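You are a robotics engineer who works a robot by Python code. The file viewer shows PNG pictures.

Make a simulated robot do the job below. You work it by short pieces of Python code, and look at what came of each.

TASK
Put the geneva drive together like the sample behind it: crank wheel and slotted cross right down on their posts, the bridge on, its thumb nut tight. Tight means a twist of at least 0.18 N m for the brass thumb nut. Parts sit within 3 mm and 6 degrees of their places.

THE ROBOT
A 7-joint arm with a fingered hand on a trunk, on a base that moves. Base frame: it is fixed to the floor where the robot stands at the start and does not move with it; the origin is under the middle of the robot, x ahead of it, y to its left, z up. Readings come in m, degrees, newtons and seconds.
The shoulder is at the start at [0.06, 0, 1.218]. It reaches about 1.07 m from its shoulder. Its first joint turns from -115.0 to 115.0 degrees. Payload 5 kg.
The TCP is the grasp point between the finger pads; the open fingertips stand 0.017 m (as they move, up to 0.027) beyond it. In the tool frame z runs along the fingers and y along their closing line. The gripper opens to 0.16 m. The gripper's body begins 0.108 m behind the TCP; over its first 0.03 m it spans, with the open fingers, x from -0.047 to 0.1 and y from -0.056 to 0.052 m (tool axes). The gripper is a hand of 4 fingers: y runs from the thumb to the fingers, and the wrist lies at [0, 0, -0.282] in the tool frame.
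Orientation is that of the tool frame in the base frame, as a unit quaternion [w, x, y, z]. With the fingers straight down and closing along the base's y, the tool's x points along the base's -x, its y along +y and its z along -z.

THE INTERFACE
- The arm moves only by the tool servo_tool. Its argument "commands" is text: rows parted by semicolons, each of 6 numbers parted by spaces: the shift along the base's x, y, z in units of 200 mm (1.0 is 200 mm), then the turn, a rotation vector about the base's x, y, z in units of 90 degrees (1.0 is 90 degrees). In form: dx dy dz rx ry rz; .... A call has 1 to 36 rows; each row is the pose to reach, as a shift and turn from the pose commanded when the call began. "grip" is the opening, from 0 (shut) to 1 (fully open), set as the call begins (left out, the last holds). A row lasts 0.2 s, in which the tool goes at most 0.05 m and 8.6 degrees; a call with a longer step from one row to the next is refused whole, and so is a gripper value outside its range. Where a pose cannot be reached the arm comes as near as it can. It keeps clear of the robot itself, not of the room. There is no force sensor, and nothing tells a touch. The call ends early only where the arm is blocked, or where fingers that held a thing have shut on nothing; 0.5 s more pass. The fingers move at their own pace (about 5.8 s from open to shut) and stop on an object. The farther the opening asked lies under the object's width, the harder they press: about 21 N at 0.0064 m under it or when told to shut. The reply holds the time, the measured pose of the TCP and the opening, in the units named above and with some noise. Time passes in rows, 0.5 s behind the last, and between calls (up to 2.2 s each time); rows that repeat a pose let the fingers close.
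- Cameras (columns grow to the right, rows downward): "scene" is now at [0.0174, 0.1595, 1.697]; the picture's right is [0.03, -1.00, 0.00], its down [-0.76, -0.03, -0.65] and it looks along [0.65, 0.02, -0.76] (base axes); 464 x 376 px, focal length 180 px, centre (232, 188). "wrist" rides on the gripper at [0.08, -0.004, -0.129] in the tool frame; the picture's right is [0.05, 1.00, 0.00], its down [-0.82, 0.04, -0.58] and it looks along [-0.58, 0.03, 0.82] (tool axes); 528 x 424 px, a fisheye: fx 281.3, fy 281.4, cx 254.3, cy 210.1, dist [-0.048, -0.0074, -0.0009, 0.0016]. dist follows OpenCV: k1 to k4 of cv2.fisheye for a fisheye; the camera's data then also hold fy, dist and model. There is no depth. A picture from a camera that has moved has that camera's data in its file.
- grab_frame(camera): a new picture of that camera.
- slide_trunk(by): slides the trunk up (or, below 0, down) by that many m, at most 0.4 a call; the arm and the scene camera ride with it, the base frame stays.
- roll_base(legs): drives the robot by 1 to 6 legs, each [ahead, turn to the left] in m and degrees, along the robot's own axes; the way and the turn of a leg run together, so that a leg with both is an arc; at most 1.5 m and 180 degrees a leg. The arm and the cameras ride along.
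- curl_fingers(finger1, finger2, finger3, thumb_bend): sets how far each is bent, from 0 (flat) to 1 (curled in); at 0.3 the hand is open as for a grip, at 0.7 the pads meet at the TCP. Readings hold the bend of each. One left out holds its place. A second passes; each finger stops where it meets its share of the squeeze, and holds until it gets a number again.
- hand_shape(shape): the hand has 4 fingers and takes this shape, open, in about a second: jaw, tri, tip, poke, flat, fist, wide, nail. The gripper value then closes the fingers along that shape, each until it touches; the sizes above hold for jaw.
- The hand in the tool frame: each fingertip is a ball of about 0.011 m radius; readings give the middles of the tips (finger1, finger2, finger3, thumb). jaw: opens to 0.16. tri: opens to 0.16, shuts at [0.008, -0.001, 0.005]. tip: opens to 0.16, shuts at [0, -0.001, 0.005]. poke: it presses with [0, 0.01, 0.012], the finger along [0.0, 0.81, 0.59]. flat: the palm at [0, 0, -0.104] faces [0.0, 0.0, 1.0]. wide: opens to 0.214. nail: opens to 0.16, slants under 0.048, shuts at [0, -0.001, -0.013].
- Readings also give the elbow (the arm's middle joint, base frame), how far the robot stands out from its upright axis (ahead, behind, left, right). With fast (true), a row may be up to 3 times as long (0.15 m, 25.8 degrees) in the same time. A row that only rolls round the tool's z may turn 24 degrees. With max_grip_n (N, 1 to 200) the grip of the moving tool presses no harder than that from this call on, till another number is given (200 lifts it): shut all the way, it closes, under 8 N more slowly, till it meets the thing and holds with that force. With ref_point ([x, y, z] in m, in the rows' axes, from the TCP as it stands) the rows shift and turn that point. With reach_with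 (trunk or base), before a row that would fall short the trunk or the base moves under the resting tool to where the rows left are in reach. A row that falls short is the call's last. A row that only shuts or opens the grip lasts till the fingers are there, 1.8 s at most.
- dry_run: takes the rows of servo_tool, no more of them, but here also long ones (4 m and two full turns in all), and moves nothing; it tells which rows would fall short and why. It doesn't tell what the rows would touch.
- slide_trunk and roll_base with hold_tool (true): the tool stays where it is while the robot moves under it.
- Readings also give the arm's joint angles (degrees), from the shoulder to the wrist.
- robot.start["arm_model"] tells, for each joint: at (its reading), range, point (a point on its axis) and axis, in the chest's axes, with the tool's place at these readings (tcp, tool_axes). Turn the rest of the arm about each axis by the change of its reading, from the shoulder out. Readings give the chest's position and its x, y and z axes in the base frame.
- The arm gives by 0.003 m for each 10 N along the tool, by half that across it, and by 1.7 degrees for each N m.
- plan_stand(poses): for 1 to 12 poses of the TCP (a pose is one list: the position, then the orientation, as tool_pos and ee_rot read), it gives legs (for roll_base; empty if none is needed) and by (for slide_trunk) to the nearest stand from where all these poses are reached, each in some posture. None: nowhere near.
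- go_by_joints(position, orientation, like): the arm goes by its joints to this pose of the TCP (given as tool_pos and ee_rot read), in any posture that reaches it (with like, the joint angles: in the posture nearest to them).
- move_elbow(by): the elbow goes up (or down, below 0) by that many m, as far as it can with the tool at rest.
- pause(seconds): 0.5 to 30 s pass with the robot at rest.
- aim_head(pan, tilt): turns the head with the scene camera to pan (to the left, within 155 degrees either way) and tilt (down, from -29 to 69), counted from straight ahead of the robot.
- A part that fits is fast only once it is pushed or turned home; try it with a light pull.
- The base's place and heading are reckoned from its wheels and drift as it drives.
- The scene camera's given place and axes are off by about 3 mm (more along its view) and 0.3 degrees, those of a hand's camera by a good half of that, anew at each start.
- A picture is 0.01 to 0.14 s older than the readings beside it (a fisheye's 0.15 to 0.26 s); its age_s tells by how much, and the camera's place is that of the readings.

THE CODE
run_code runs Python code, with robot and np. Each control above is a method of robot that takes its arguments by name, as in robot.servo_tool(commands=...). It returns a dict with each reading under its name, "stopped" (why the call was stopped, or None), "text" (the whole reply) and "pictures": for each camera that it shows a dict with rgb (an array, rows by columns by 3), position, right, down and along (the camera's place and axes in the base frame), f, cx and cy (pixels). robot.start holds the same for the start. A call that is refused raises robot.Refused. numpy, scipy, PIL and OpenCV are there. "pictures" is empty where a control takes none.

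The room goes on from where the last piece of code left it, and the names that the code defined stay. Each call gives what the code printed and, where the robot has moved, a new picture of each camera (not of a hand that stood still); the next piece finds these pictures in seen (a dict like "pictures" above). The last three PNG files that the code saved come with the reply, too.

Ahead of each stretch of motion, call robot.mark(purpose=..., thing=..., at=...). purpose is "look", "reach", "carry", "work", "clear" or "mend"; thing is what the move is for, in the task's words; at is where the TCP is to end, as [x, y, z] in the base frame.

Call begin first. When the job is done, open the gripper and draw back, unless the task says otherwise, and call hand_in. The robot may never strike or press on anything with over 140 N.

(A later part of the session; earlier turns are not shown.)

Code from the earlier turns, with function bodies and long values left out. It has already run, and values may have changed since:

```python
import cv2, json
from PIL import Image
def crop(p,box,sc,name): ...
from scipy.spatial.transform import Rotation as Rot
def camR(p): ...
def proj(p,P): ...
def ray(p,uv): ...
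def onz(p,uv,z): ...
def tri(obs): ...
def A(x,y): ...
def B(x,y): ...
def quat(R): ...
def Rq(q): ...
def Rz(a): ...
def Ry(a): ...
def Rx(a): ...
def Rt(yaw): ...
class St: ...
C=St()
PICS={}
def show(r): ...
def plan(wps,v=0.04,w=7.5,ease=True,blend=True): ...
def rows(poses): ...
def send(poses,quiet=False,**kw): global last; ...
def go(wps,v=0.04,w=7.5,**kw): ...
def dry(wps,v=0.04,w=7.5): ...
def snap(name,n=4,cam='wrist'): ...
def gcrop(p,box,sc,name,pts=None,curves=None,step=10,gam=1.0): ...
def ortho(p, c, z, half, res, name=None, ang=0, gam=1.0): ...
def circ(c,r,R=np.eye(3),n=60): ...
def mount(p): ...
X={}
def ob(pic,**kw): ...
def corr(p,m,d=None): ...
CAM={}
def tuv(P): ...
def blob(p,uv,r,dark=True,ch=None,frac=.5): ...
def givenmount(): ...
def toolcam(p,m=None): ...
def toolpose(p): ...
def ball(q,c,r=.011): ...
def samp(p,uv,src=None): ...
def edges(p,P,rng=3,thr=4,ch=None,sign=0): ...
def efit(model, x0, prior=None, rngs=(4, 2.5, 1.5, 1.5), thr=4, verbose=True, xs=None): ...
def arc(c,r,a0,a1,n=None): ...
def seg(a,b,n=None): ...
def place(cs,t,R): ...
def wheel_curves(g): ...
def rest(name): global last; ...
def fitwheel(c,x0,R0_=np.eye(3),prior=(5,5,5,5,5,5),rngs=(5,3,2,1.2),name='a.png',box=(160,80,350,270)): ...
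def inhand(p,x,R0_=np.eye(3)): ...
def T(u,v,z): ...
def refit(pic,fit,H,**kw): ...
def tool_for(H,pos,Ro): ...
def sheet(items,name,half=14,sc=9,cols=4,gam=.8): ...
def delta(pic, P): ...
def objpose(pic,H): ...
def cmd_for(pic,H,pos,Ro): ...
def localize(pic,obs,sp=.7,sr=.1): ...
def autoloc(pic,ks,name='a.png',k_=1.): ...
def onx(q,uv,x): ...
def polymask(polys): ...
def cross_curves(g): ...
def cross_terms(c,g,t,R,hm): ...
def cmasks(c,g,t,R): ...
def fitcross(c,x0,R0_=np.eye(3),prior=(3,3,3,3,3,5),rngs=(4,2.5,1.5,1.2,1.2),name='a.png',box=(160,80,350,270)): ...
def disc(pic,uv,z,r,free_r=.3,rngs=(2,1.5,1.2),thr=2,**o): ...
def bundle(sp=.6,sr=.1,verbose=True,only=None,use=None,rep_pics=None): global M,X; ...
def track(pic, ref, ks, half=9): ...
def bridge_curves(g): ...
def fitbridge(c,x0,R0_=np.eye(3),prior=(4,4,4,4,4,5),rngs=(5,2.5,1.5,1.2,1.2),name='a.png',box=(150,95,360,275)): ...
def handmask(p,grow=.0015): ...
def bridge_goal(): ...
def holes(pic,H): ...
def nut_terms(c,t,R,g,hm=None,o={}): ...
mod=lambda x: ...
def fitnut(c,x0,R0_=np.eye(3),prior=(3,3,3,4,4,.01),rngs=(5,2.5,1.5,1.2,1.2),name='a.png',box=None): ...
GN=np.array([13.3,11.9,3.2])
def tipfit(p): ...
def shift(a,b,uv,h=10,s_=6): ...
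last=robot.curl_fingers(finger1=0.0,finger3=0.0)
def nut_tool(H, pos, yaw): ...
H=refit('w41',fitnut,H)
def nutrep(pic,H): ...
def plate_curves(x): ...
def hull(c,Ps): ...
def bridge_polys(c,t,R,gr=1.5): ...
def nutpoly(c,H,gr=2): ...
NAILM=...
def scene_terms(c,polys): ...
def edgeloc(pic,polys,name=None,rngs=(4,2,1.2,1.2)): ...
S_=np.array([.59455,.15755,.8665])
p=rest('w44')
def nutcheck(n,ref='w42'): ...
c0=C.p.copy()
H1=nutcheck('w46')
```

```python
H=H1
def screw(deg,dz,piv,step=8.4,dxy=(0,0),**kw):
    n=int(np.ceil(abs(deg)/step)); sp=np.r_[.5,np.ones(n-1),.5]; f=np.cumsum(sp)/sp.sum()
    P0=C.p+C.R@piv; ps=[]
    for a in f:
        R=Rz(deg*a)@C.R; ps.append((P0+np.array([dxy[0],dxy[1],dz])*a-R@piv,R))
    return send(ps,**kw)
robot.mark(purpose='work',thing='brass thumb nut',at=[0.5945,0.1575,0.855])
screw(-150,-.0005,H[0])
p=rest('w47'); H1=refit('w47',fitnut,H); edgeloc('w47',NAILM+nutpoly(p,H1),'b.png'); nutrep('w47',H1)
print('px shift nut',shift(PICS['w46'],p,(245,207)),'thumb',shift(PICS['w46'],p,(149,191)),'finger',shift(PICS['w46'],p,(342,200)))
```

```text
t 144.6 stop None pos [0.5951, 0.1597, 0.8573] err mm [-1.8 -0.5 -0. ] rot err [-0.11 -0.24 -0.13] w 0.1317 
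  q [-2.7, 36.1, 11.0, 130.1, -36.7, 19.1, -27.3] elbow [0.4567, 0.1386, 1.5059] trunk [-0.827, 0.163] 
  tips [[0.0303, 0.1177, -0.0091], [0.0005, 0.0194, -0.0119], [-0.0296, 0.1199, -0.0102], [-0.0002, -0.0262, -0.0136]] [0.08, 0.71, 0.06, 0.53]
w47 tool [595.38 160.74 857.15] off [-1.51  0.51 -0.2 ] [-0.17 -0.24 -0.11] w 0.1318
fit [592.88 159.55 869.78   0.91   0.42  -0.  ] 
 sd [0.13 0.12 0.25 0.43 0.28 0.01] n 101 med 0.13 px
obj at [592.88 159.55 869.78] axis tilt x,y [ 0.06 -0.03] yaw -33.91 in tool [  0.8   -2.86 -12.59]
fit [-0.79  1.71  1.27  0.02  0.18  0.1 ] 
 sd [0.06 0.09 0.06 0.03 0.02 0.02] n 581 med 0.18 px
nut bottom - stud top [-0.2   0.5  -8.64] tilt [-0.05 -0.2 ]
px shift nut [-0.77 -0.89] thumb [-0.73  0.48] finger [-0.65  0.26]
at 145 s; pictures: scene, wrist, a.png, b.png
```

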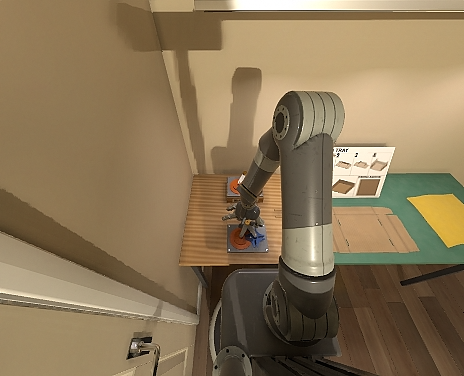

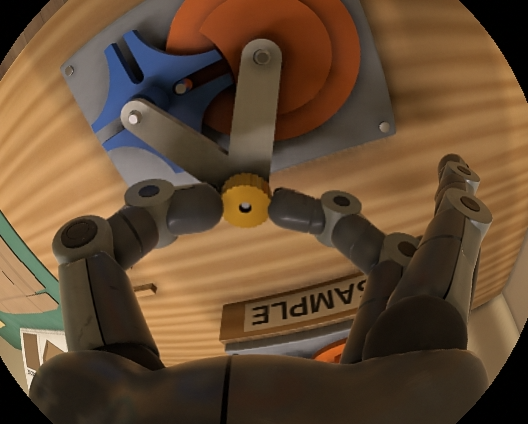

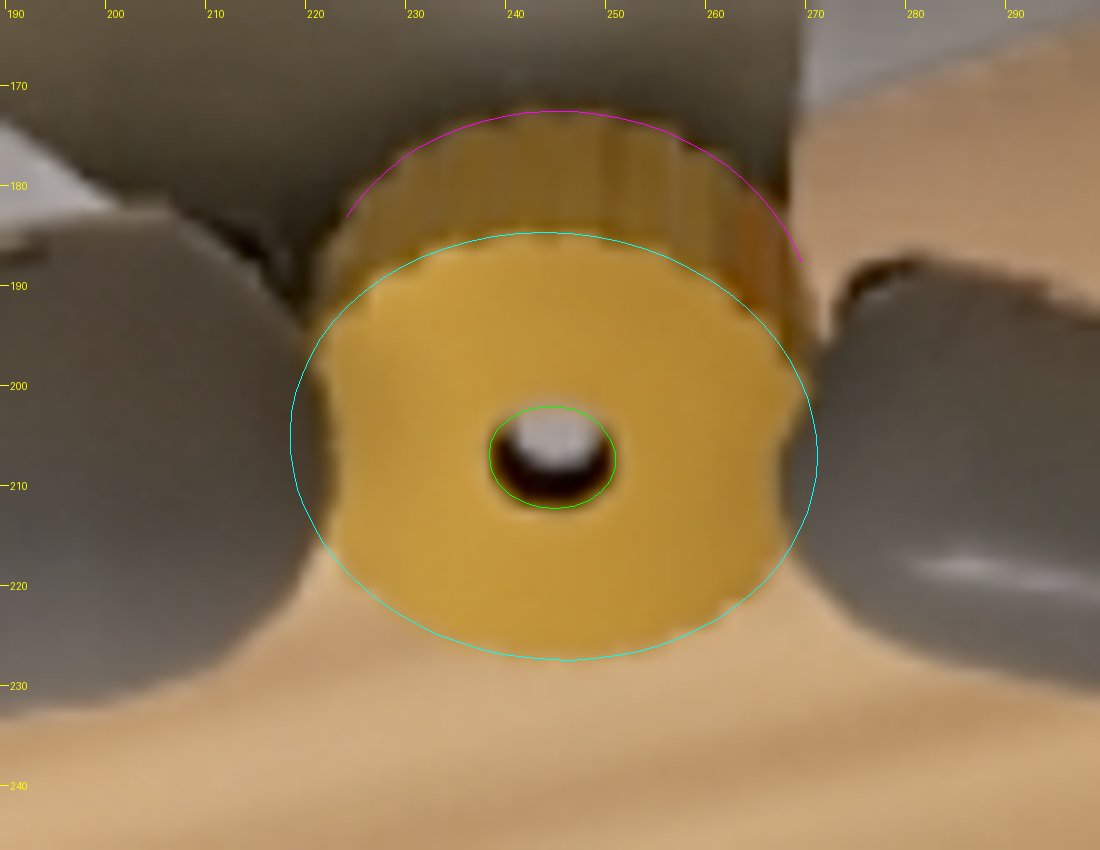

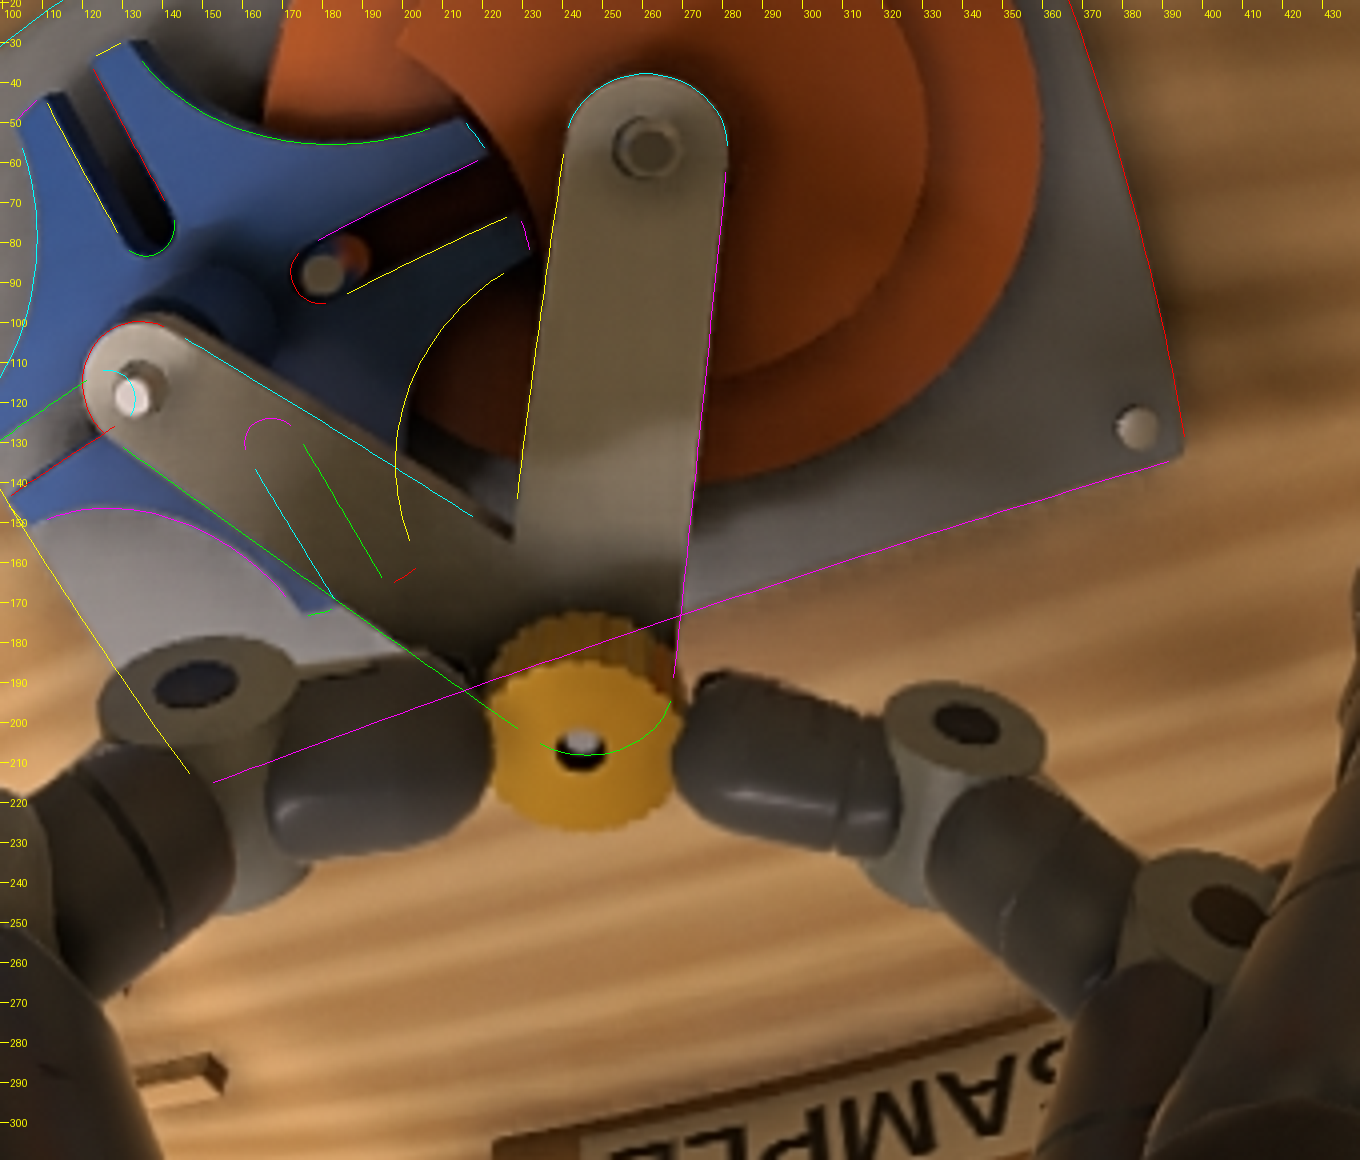

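```python
piv=(H[0]+H1[0])/2; H=H1
screw(-190,-.0008,piv)
p=rest('w48'); H1=refit('w48',fitnut,H); edgeloc('w48',NAILM+nutpoly(p,H1),'b.png'); nutrep('w48',H1)
print('px shift nut',shift(PICS['w46'],p,(245,207)),'thumb',shift(PICS['w46'],p,(149,191)),'finger',shift(PICS['w46'],p,(342,200)))
```

```text
t 150.3 stop None pos [0.5932, 0.1576, 0.8568] err mm [0.1 0.2 0.3] rot err [ 0.01  0.1  -0.16] w 0.1323 
  q [-27.9, 37.3, -19.8, 130.5, 40.6, 22.3, 87.1] elbow [0.4649, 0.2325, 1.5004] trunk [-0.827, 0.163] 
  tips [[0.0303, 0.1177, -0.0091], [0.0005, 0.0194, -0.0119], [-0.0296, 0.1199, -0.0102], [-0.0002, -0.0262, -0.0136]] [0.08, 0.71, 0.06, 0.53]
w48 tool [592.9  157.65 857.15] off [-0.24  0.2   0.6 ] [-0.02  0.05 -0.07] w 0.1323
fit [596.11 157.86 870.82  -0.01   1.06  -0.  ] 
 sd [0.11 0.14 0.26 0.48 0.31 0.01] n 94 med 0.14 px
obj at [596.11 157.86 870.82] axis tilt x,y [-0.98  0.99] yaw 136.12 in tool [  1.59  -2.96 -13.64]
fit [ 1.52 -0.18  0.12  0.09 -0.    0.03] 
 sd [0.12 0.17 0.08 0.04 0.03 0.03] n 333 med 0.13 px
nut bottom - stud top [ 0.85 -1.13 -7.96] tilt [-1.03  1.07]
px shift nut [-1.14 -1.03] thumb [-1.72  0.28] finger [-1.03  0.53]
at 151 s; pictures: scene, wrist, a.png, b.png
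```

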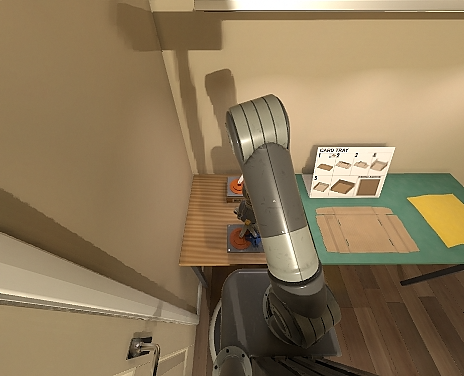

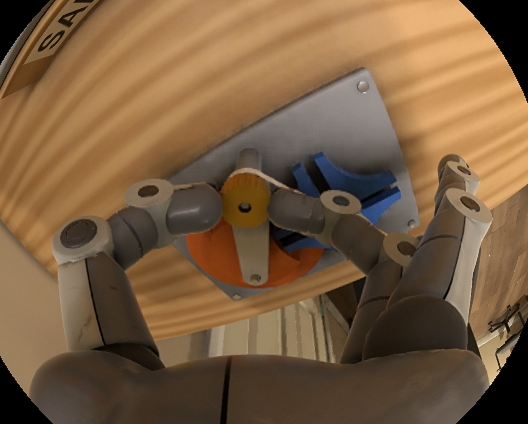

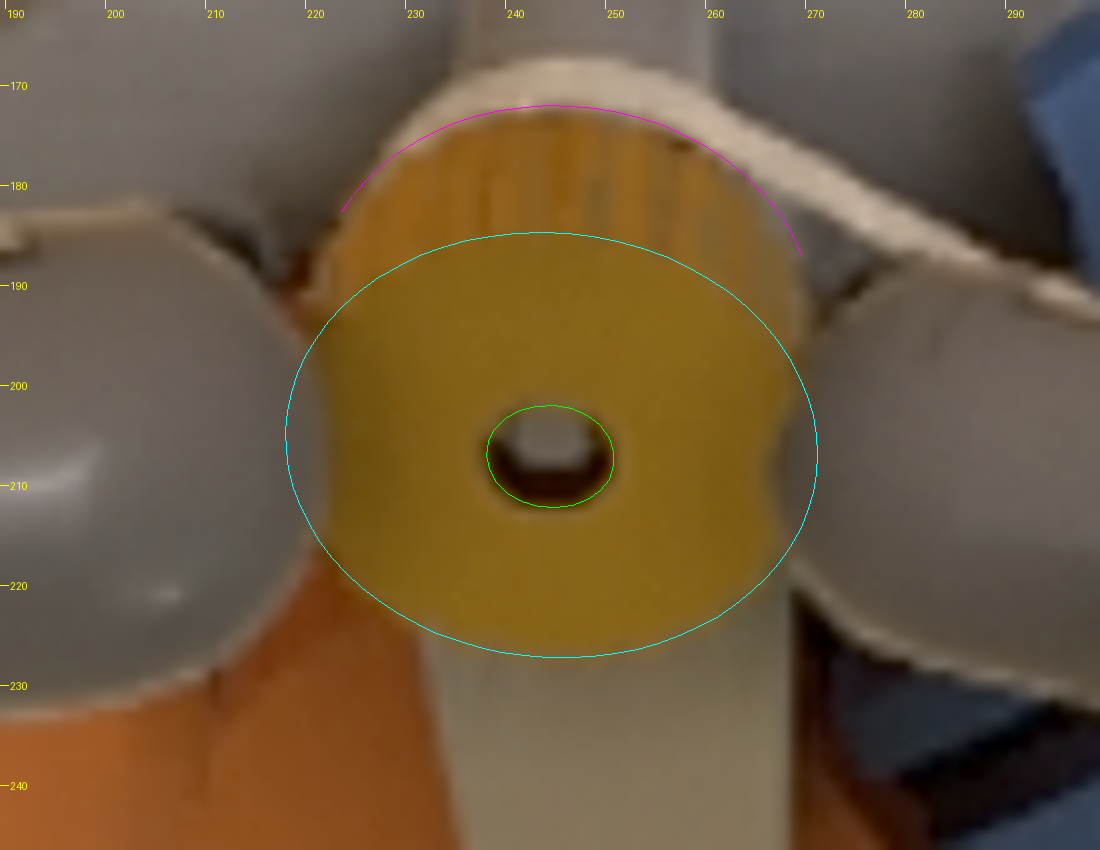

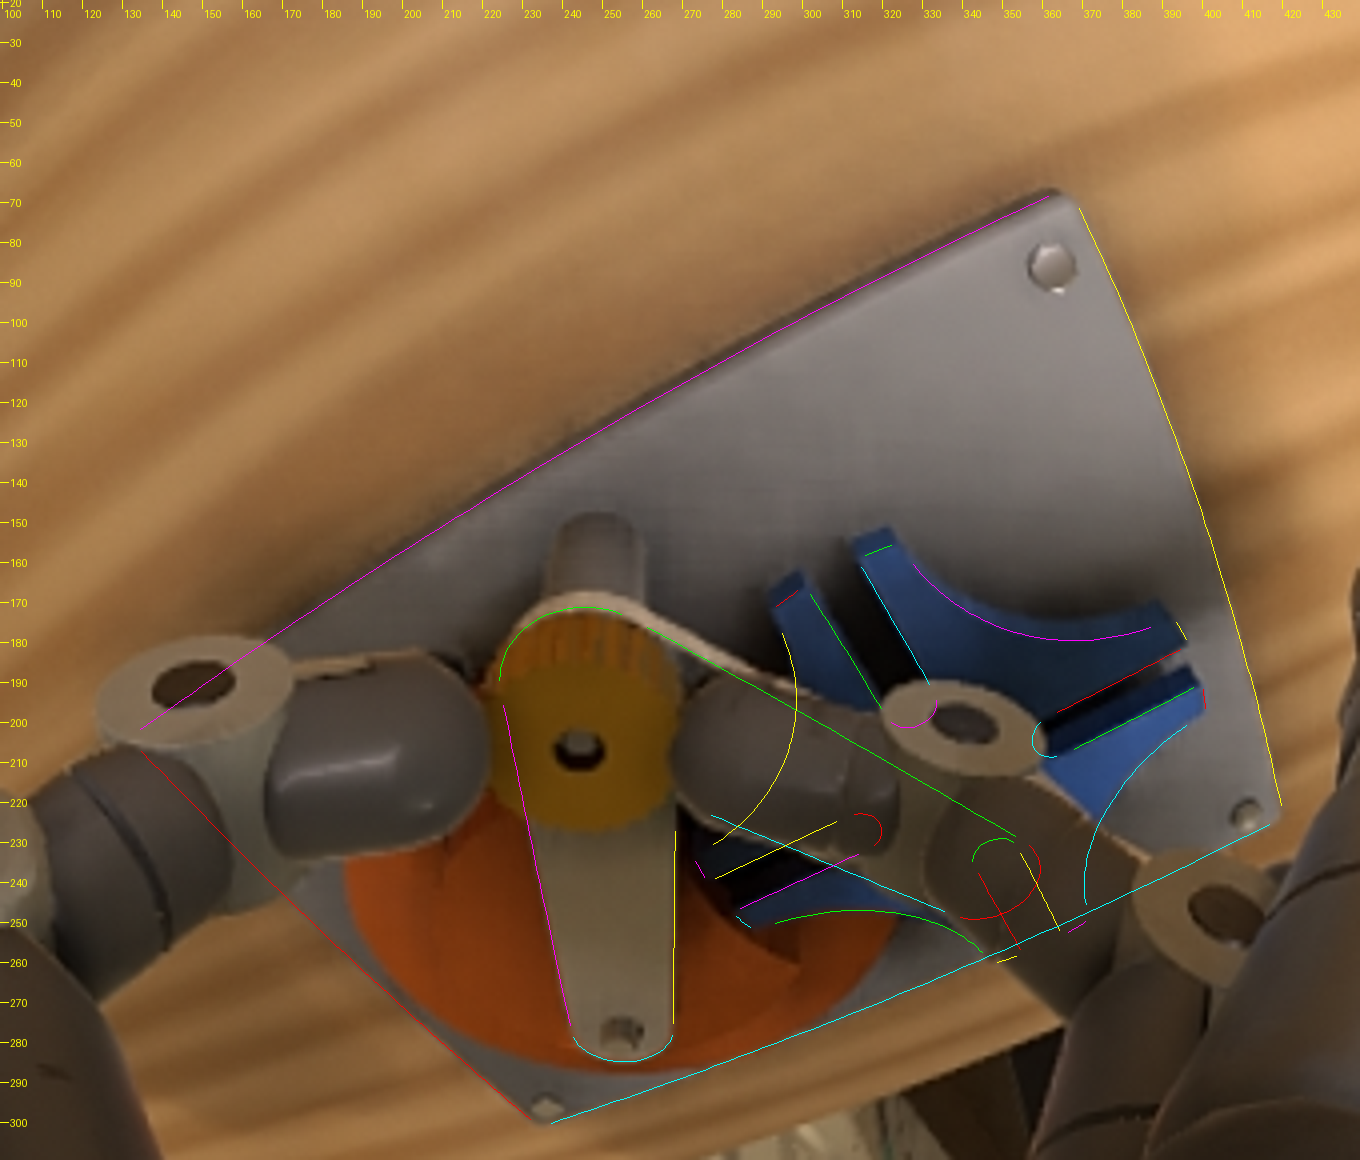

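```python
def nutz(pic,z0=869,polys=None):
    c=CAM[pic]; hm=polymask(polys if polys is not None else handmask(c,.001))
    x=efit(lambda x:nut_terms(c,x,np.eye(3),GN,hm)[:2],[S_[0]*1e3,S_[1]*1e3,z0],prior=[2,2,.01],rngs=(3,1.5,1.2),thr=2.5,verbose=False)
    d=x*1e-3-c['position']; s_=((S_-c['position'])[:2]@d[:2])/(d[:2]@d[:2]); P=c['position']+s_*d
    return P
def unroll(pic,P,tool=True):
    c=CAM[pic]; d=c['position']-P; a0=np.degrees(np.arctan2(*camR(c)[1::-1,0]))-90+2.9
    A_=np.radians(a0+np.arange(-180,180,.3)); rr=np.arange(10,16,.1)*1e-3
    Q=P+np.stack([rr[:,None]*np.cos(A_),rr[:,None]*np.sin(A_),0*rr[:,None]*A_],-1)
    zz=np.arange(0,-13,-.15)*1e-3
    Q2=P+np.stack([.0133*np.cos(A_)+0*zz[:,None],.0133*np.sin(A_)+0*zz[:,None],zz[:,None]+0*A_],-1)
    Q=np.r_[Q,Q2]; uv=proj(c,Q.reshape(-1,3)).astype(np.float32).reshape(*Q.shape[:2],2)
    return cv2.remap(c['rgb'],uv[...,0],uv[...,1],cv2.INTER_CUBIC)
ims=[]
for n in('w43','w44','w45','w46','w47','w48'):
    P=nutz(n,{'w43':877,'w44':874}.get(n,869)); print(n,np.round(P*1e3,2)); ims.append(np.roll(unroll(n,P),300,1))
Image.fromarray((255*(np.concatenate(ims)/255.)**.7).astype(np.uint8)).save('a.png')
sheet([(n,(245,207),'') for n in('w45','w46','w47','w48')],'b.png',half=9,sc=18,gam=.5)
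```

```text
w43 [594.49 157.53 877.26]
w44 [594.84 157.64 874.49]
w45 [594.55 157.55 869.66]
w46 [594.52 157.54 869.72]
w47 [594.67 157.68 869.14]
w48 [594.56 157.56 868.87]
at 151 s; pictures: a.png, b.png
```

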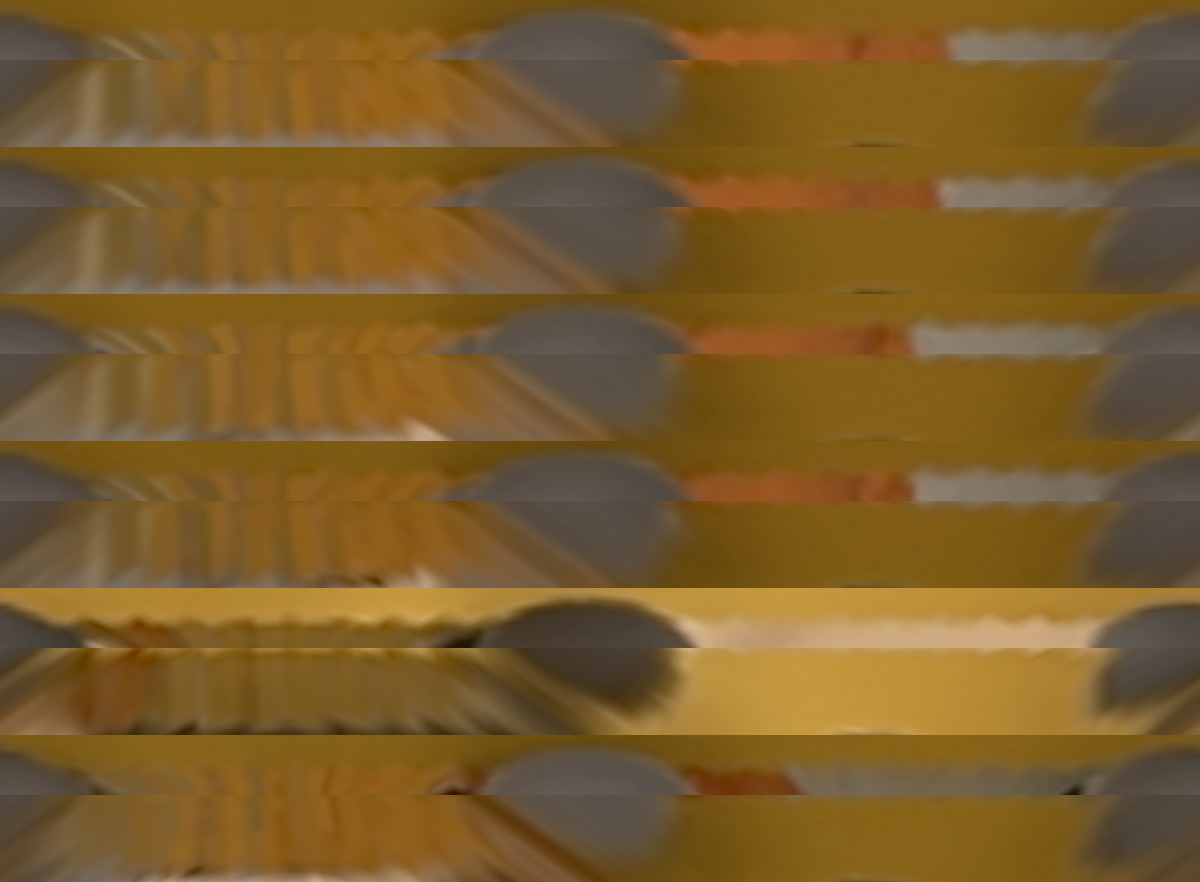

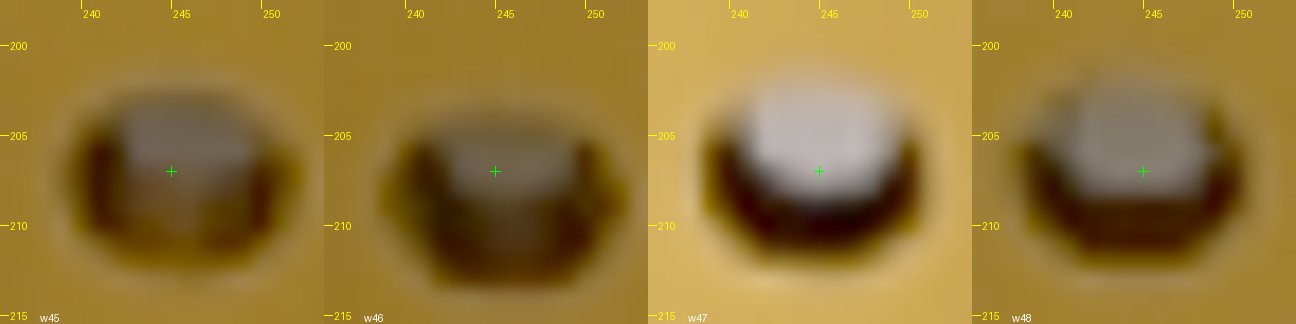

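```python
def piv_of(pic,P):
    c=CAM[pic]; q=toolcam(PICS[pic]); return q['position']+camR(q)@camR(c).T@(P-c['position'])
def yawlag(pic):
    c=CAM[pic]; R=camR(c)@camR(toolcam(PICS[pic])).T; return round(Rot.from_matrix(R@PICS[pic]['cR'].T).as_rotvec(degrees=True)[2],2)
print({n:yawlag(n) for n in('w42','w43','w44','w45','w46','w47','w48')})
piv=piv_of('w48',nutz('w48')); print(piv*1e3)
screw(-100,-.0001,np.array([0,-.0028,piv[2]]))
robot.mark(purpose='work',thing='brass thumb nut',at=[0.5945,0.1575,0.874])
send([(C.p,C.R)],grip=.04/.16,max_grip_n=200); print(last['shape'])
go([(C.p+[0,0,.033],None)],v=.015)
p=rest('w49'); edgeloc('w49',NAILM+[hull(CAM['w49'],[circ([*S_[:2],z],.0155) for z in(.856,.869)])],'b.png'); print(nutz('w49',868.6,NAILM)*1e3)
gcrop(p,(200,135,300,215),10,'a.png',gam=.7)
```

```text
{'w42': np.float64(-0.2), 'w43': np.float64(-0.23), 'w44': np.float64(-0.21), 'w45': np.float64(-0.2), 'w46': np.float64(-0.17), 'w47': np.float64(-0.08), 'w48': np.float64(-0.11)}
[  0.5173  -3.0251 -12.0508]
t 154.0 stop None pos [0.5918, 0.1608, 0.857] err mm [-2.4 -0.3  0.6] rot err [ 0.19 -0.03 -0.09] w 0.1322 
  q [-51.8, 45.7, -43.4, 131.9, 64.7, 34.9, 164.3] elbow [0.4567, 0.3424, 1.4683] trunk [-0.827, 0.163] 
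  tips [[0.0303, 0.1177, -0.0091], [0.0005, 0.0194, -0.0119], [-0.0296, 0.1199, -0.0102], [-0.0002, -0.0262, -0.0136]] [0.08, 0.71, 0.06, 0.53]
t 155.3 stop None pos [0.5918, 0.1608, 0.8567] err mm [-2.4 -0.3  0.3] rot err [ 0.19 -0.03  0.13] w 0.0387 
  q [-51.8, 45.7, -43.3, 131.9, 64.9, 34.8, 164.1] elbow [0.4567, 0.3424, 1.4683] trunk [-0.827, 0.163] 
  tips [[0.0302, 0.1241, -0.0138], [-0.0003, 0.0297, -0.0106], [-0.0302, 0.1241, -0.014], [-0.0001, -0.0326, -0.014]] [0.01, 0.65, 0.02, 0.5]
nail
t 156.6 stop None pos [0.5926, 0.1597, 0.8883] err mm [-1.6 -1.4 -1.1] rot err [ 0.19 -0.03  0.13] w 0.0388 
  q [-59.0, 44.7, -52.2, 133.0, 59.7, 41.2, 165.8] elbow [0.4297, 0.3597, 1.4735] trunk [-0.827, 0.163] 
  tips [[0.0302, 0.1241, -0.0138], [-0.0003, 0.0297, -0.0106], [-0.0299, 0.1245, -0.0149], [-0.0001, -0.0326, -0.014]] [0.01, 0.65, 0.02, 0.5]
w49 tool [591.75 160.54 888.1 ] off [-2.46 -0.55 -1.35] [ 0.23 -0.01  0.13] w 0.0388
fit [-0.27  0.75  0.29 -0.14 -0.05  0.01] 
 sd [0.09 0.14 0.08 0.04 0.02 0.02] n 674 med 0.14 px
[594.4964 157.6553 868.6133]
at 157 s; pictures: scene, wrist, b.png, a.png
```

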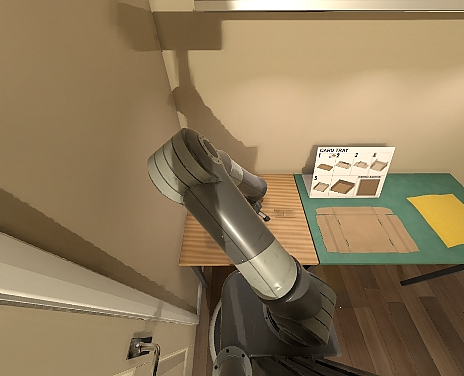

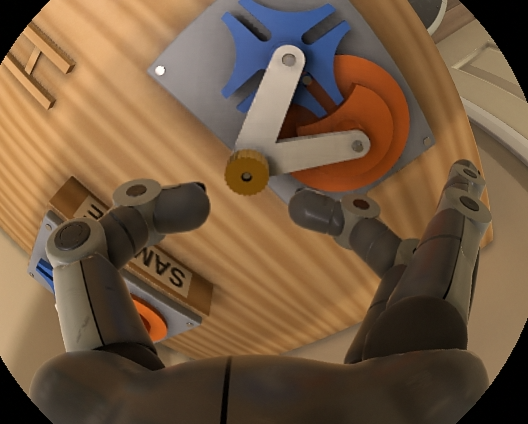

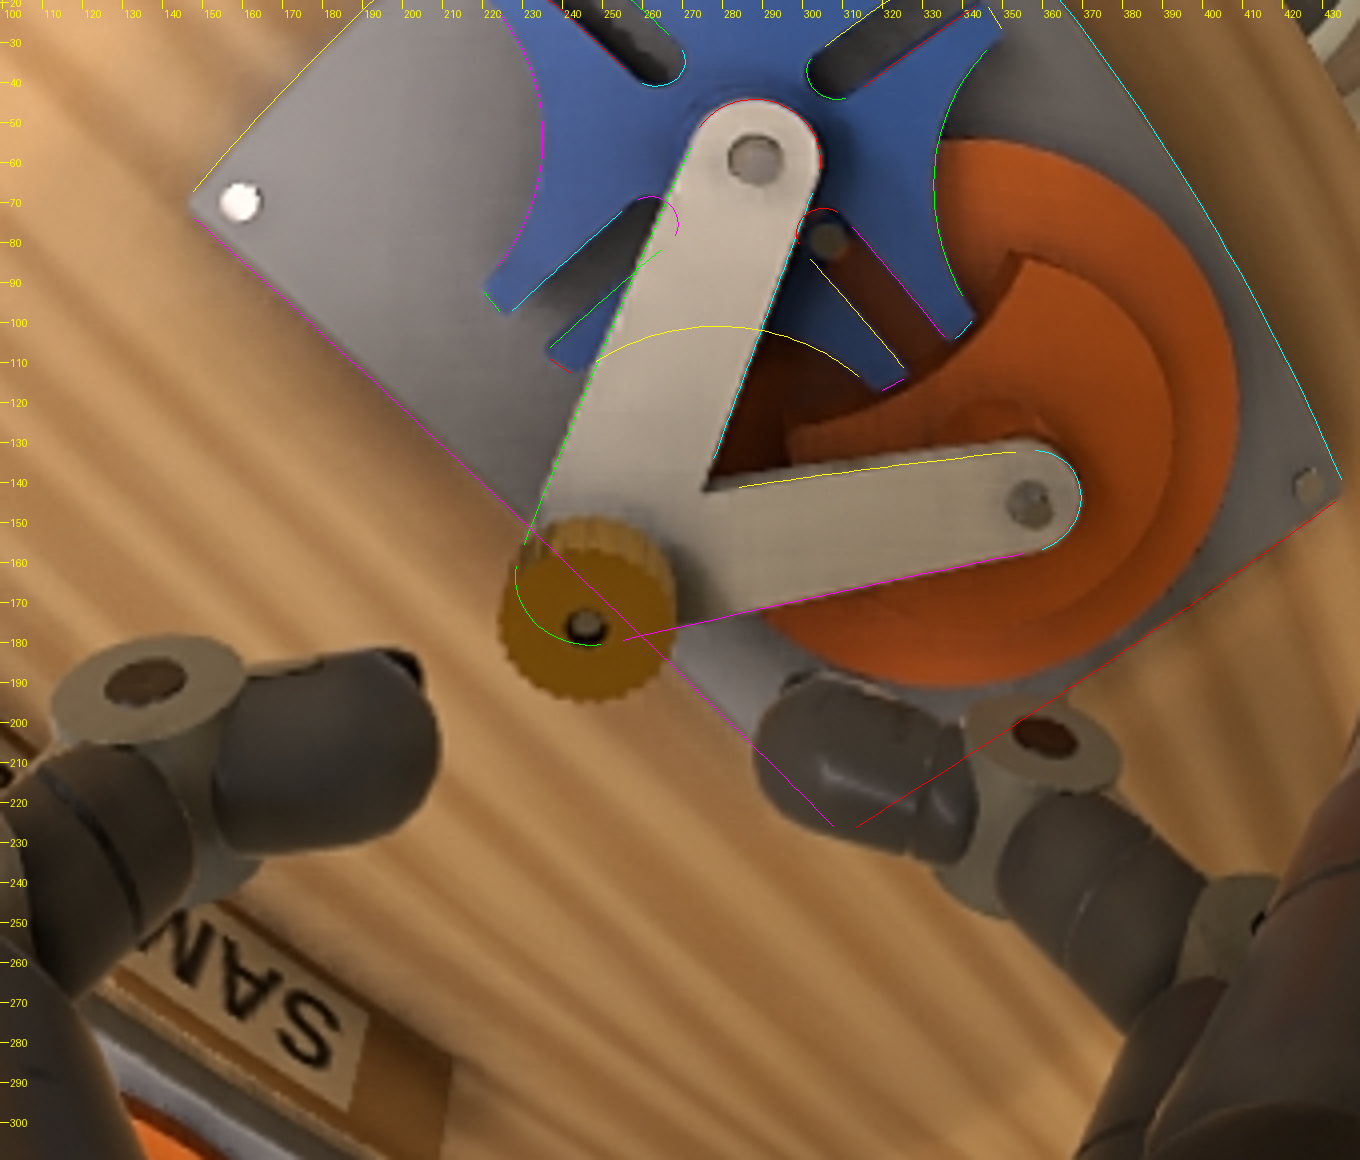

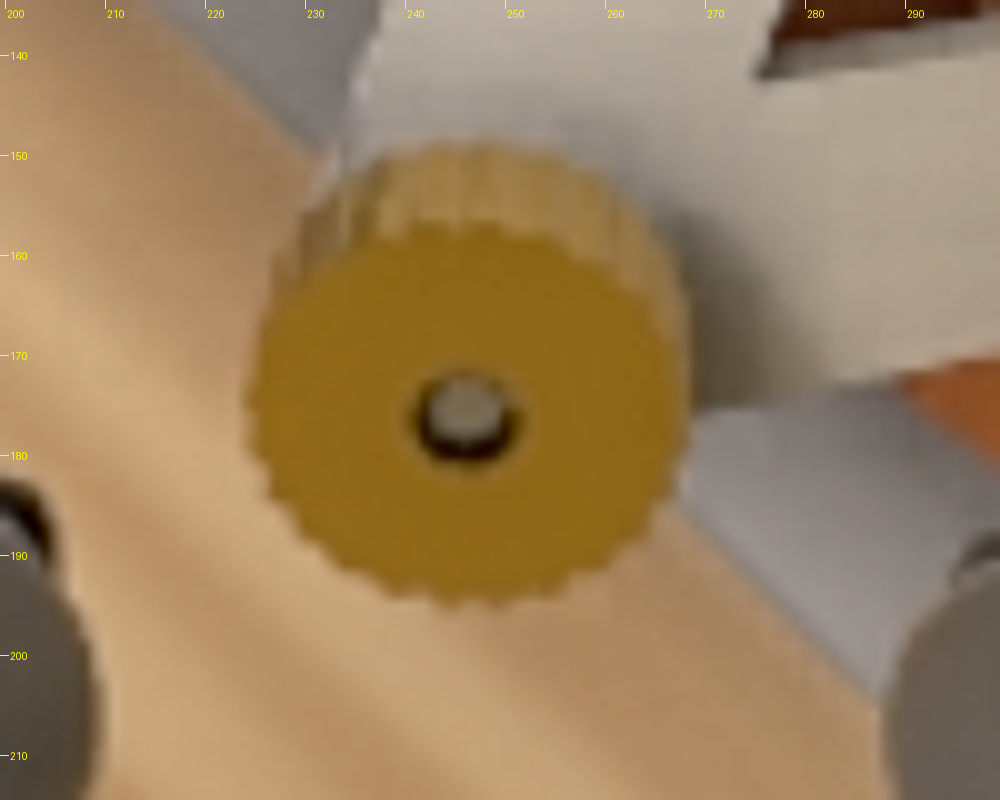

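```python
def vtool(pic):
    c=CAM[pic]; q=toolcam(PICS[pic]); R=camR(c)@camR(q).T; return c['position']-R@q['position'],R
for n in('w23','w27','w28','w31','w41','w42','w43','w44','w45','w46','w47','w48','w49'): print(n,np.round((vtool(n)[0]-PICS[n]['cp'])*1e3,1))
print('sample nut',*tri([(CAM['w3'],(155.6,255.3)),(CAM['w4b'],(62.5,314.5))]),'sample screw',X['s_scrL'],X['scrNL'])
OFF=np.array([-1.2,-.4,-1.0])*1e-3
def roll(deg,step=22,**kw):
    n=int(np.ceil(abs(deg)/step)); sp=np.r_[.5,np.ones(n-1),.5]; f=np.cumsum(sp)/sp.sum()
    return [(Rz(deg*a)) for a in f]
last=robot.hand_shape(shape='jaw')
t=np.array([*S_[:2],.889])-OFF; R1=Rt(35)
ps=[(t,R1)]+[(t,r@R1) for r in roll(435)]
t2=np.array([*S_[:2],.874])-OFF
ps+=[(t+(t2-t)*a,Rt(110)) for a in(.4,.8,1)]
send(ps,grip=.038/.16)
p=rest('w50')
def nutm(c): return [hull(c,[circ([*S_[:2],z],.0155) for z in(.8535,.869)])]
def look(n,z0,a='a.png',b=None):
    p=PICS[n]; edgeloc(n,handmask(p,.003)+nutm(corr(p,M)),b); P=nutz(n,z0)
    print(n,'nut top',np.round(P*1e3,2),'in tool',np.round(piv_of(n,P)*1e3,2),'tool',np.round(vtool(n)[0]*1e3,2),'yawlag',yawlag(n),'tips',tipfit(p))
    if a: gcrop(p,(190,145,310,235),9,a,gam=.7)
    return P
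look('w50',868.6)
```

```text
w23 [-0.2  0.4 -0.8]
w27 [-1.5  1.1 -1.4]
w28 [-0.7  0.6 -0.5]
w31 [-2.3 -0.2 -1.6]
w41 [-1.7 -1.4 -1.7]
w42 [-1.4 -1.  -2. ]
w43 [-1.6 -0.9 -1.4]
w44 [-1.3 -0.7 -1.4]
w45 [-1.4 -0.6 -1.3]
w46 [-1.4 -0.6 -0.2]
w47 [-0.  -1.  -0.2]
w48 [-1.2 -1.   0.2]
w49 [-1.3 -0.3 -0.9]
sample nut [0.8837 0.0822 0.9167] [array([ 0.08, -0.39]), array([0.1 , 0.45])] sample screw [0.7908 0.2042 0.863 ] [0.5012 0.28   0.8135]
t 163.3 stop None pos [0.5953, 0.1568, 0.8723] err mm [-0.4 -1.2 -2.7] rot err [-0.09  0.07  0.04] w 0.0387 
  q [24.0, 40.4, 38.4, 130.5, -66.8, 32.9, -161.2] elbow [0.4326, 0.031, 1.4912] trunk [-0.827, 0.163] 
  tips [[0.0297, 0.0294, 0.0063], [-0.0004, 0.0291, 0.0058], [-0.0301, 0.0298, 0.0063], [-0.0006, -0.0318, 0.0041]] [0.61, 0.61, 0.6, 0.6]
w50 tool [595.71 158.68 874.95] off [-0.04  0.73 -0.05] [-0.1   0.06  0.07] w 0.0387
fit [ 2.19 -1.49  0.12 -0.02 -0.04  0.06] 
 sd [0.2  0.18 0.08 0.04 0.05 0.05] n 203 med 0.18 px
w50 nut top [594.49 157.53 868.55] in tool [-0.55 -0.5   5.49] tool [594.21 156.85 874.04] yawlag 0.0 tips [[28.9, 6.7, 10.4], [-32.6, 5.4, 12.1]]
at 164 s; pictures: scene, wrist, a.png
```

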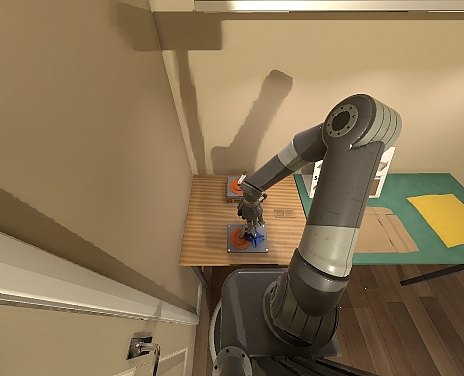

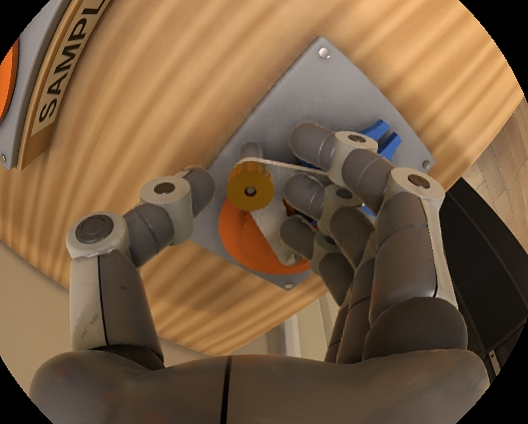

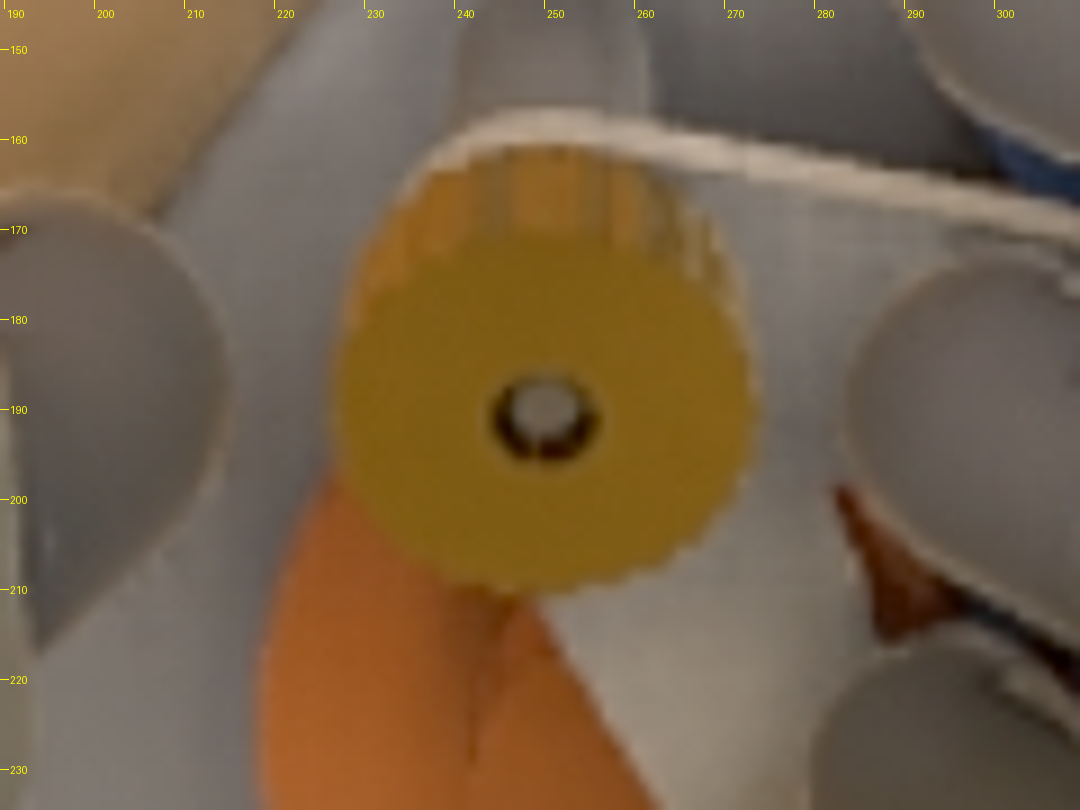

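```python
t=C.p+[.0002,.0003,-.001]
send([(t,C.R)]*3,grip=.019/.16,max_grip_n=8)
send([(C.p,r@C.R) for r in roll(-420,16)])
p=rest('w51'); look('w51',867.7)
```

```text
t 164.9 stop None pos [0.5962, 0.1564, 0.8732] err mm [ 0.2 -1.8 -0.8] rot err [-0.07 -0.09  0.04] w 0.0242 
  q [23.8, 40.5, 38.2, 130.5, -67.0, 32.7, -160.9] elbow [0.432, 0.0332, 1.49] trunk [-0.827, 0.163] 
  tips [[0.0301, 0.0202, 0.0064], [0.0002, 0.0228, 0.0064], [-0.0298, 0.0198, 0.0053], [-0.0003, -0.0231, 0.004]] [0.65, 0.64, 0.66, 0.64]
t 170.9 stop None pos [0.5958, 0.1566, 0.8736] err mm [-0.1 -1.7 -0.4] rot err [ 0.05 -0.1  -0.35] w 0.0201 
  q [-54.0, 45.5, -47.5, 130.6, 57.1, 40.3, 148.3] elbow [0.452, 0.3468, 1.4694] trunk [-0.827, 0.163] 
  tips [[0.0301, 0.02, 0.0062], [0.0001, 0.0227, 0.0072], [-0.0302, 0.0176, 0.006], [-0.0003, -0.0231, 0.004]] [0.66, 0.63, 0.67, 0.65]
w51 tool [595.09 157.51 872.57] off [-0.86 -0.74 -1.43] [ 0.01 -0.01  0.05] w 0.0206
fit [ 0.46  0.94 -0.68 -0.02 -0.25 -0.01] 
 sd [0.12 0.14 0.09 0.05 0.03 0.03] n 476 med 0.11 px
w51 nut top [594.52 157.57 868.  ] in tool [0.75 0.68 5.7 ] tool [595.51 157.72 873.71] yawlag -0.08 tips [[22.8, 8.3, 9.7], [-24.6, 5.3, 13.0]]
at 171 s; pictures: scene, wrist, a.png
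```

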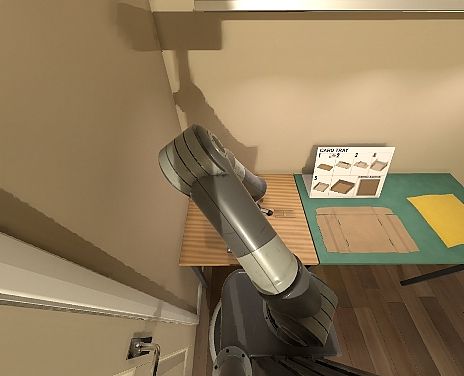

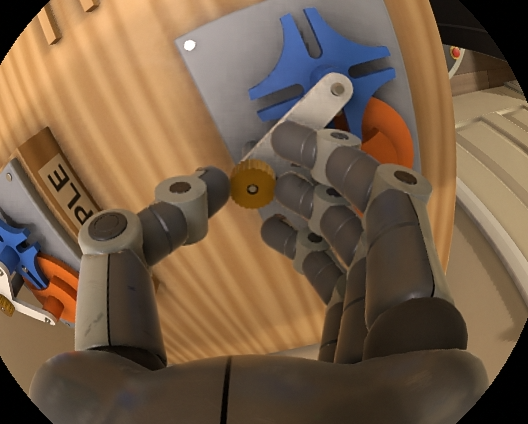

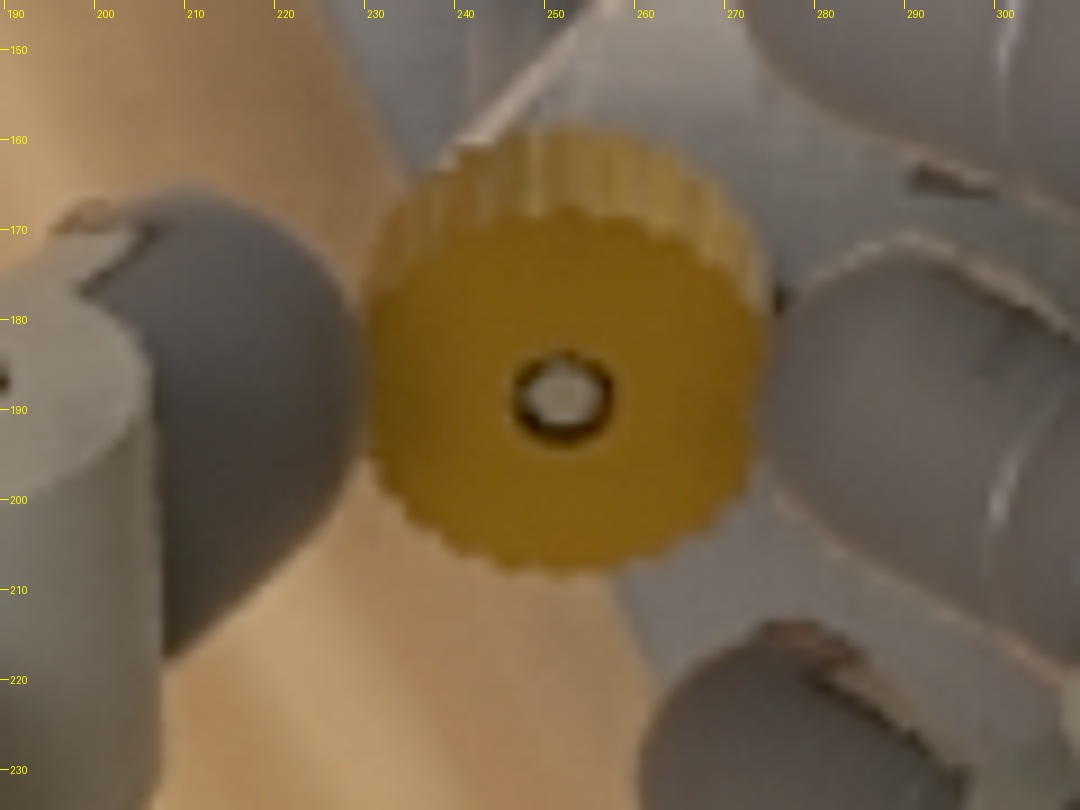

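```python
send([(C.p,C.R)],grip=.034/.16,quiet=True)
send([(C.p,r@C.R) for r in roll(420,23)],quiet=True)
p=rest('w52'); look('w52',867.6,a='b.png')
t=C.p+[-.0002,0,-.0007]
send([(t,C.R)]*2,grip=.019/.16,max_grip_n=10)
send([(C.p,r@C.R) for r in roll(-420,16)])
p=rest('w53'); look('w53',866.8)
```

```text
w52 tool [595.97 157.83 873.88] off [ 0.02 -0.42 -0.12] [-0.2  -0.02 -0.06] w 0.0336
fit [ 1.62 -0.71  0.42 -0.04  0.   -0.02] 
 sd [0.15 0.22 0.07 0.05 0.04 0.04] n 199 med 0.16 px
w52 nut top [594.39 157.49 868.21] in tool [-0.55 -0.01  4.98] tool [594.56 156.98 873.19] yawlag -0.05 tips [[26.9, 7.4, 10.4], [-30.4, 5.5, 12.1]]
t 178.8 stop None pos [0.5953, 0.1581, 0.8718] err mm [-0.4 -0.2 -1.5] rot err [-0.19  0.13 -0.05] w 0.0234 
  q [24.6, 41.1, 39.2, 130.3, -68.2, 33.7, -160.3] elbow [0.4307, 0.0274, 1.4894] trunk [-0.827, 0.163] 
  tips [[0.0302, 0.0174, 0.0055], [0.0008, 0.0238, 0.0059], [-0.0299, 0.018, 0.0052], [0.0009, -0.0225, 0.0036]] [0.67, 0.64, 0.67, 0.64]
t 183.4 stop stopped in row 20: the held thing left the tool; the commanded pose is now the measured one pos [0.5954, 0.1593, 0.8721] err mm [-0.3  1.  -1.2] rot err [  0.     0.   131.83] w 0.0187 
  q [-26.5, 34.2, -16.6, 130.6, 24.5, 21.6, 51.9] elbow [0.448, 0.2234, 1.5158] trunk [-0.826, 0.164] 
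  tips [[0.03, 0.0201, 0.0072], [-0.0004, 0.022, 0.0072], [-0.0302, 0.0205, 0.0063], [0.0002, -0.0228, 0.0048]] [0.65, 0.64, 0.65, 0.65]
clock: 183.4
tool_pos: [0.5954, 0.1593, 0.8721]
ee_rot: [0.0, 1.0, 0.016, 0.0]
grip_width: 0.0187
shape: jaw
bend: [0.65, 0.64, 0.65, 0.65]
fingertips: [[0.03, 0.0201, 0.0072], [-0.0004, 0.022, 0.0072], [-0.0302, 0.0205, 0.0063], [0.0002, -0.0228, 0.0048]]
joint angles: [-26.5, 34.2, -16.6, 130.6, 24.5, 21.6, 51.9]
elbow: [0.448, 0.2234, 1.5158]
joints allow a turn about the tool's z of: [170.0, -300.0]
trunk travel left (down, up): [-0.826, 0.164]
robot x, y, heading: [0.1469, 0.2023, -14.8]
stands out: [0.549, 0.302, 0.345, 0.345]
chest position: [0.1443, 0.1997, 1.2172]
chest axes: [[0.9662, -0.258, 0.0], [0.258, 0.9662, -0.0001], [0.0, 0.0001, 1.0]]
head pan, tilt: [-0.1, 52.1]
stopped in row 20: the held thing left the tool; the commanded pose is now the measured one
w53 tool [594.35 159.48 872.12] off [-1.4   1.23 -1.18] [  0.     0.13 132.01] w 0.0187
fit [ 6.35  1.13  2.2  -0.01 -1.21 -0.9 ] 
 sd [0.28 0.22 0.15 0.05 0.07 0.04] n 264 med 0.26 px
w53 nut top [594.56 156.71 867.21] in tool [ 2.18 -0.24  3.88] tool [592.4  156.3  871.09] yawlag 132.04 tips [[22.5, 7.9, 10.9], [-23.7, 7.0, 12.3]]
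at 184 s; pictures: scene, wrist, b.png, a.png
```

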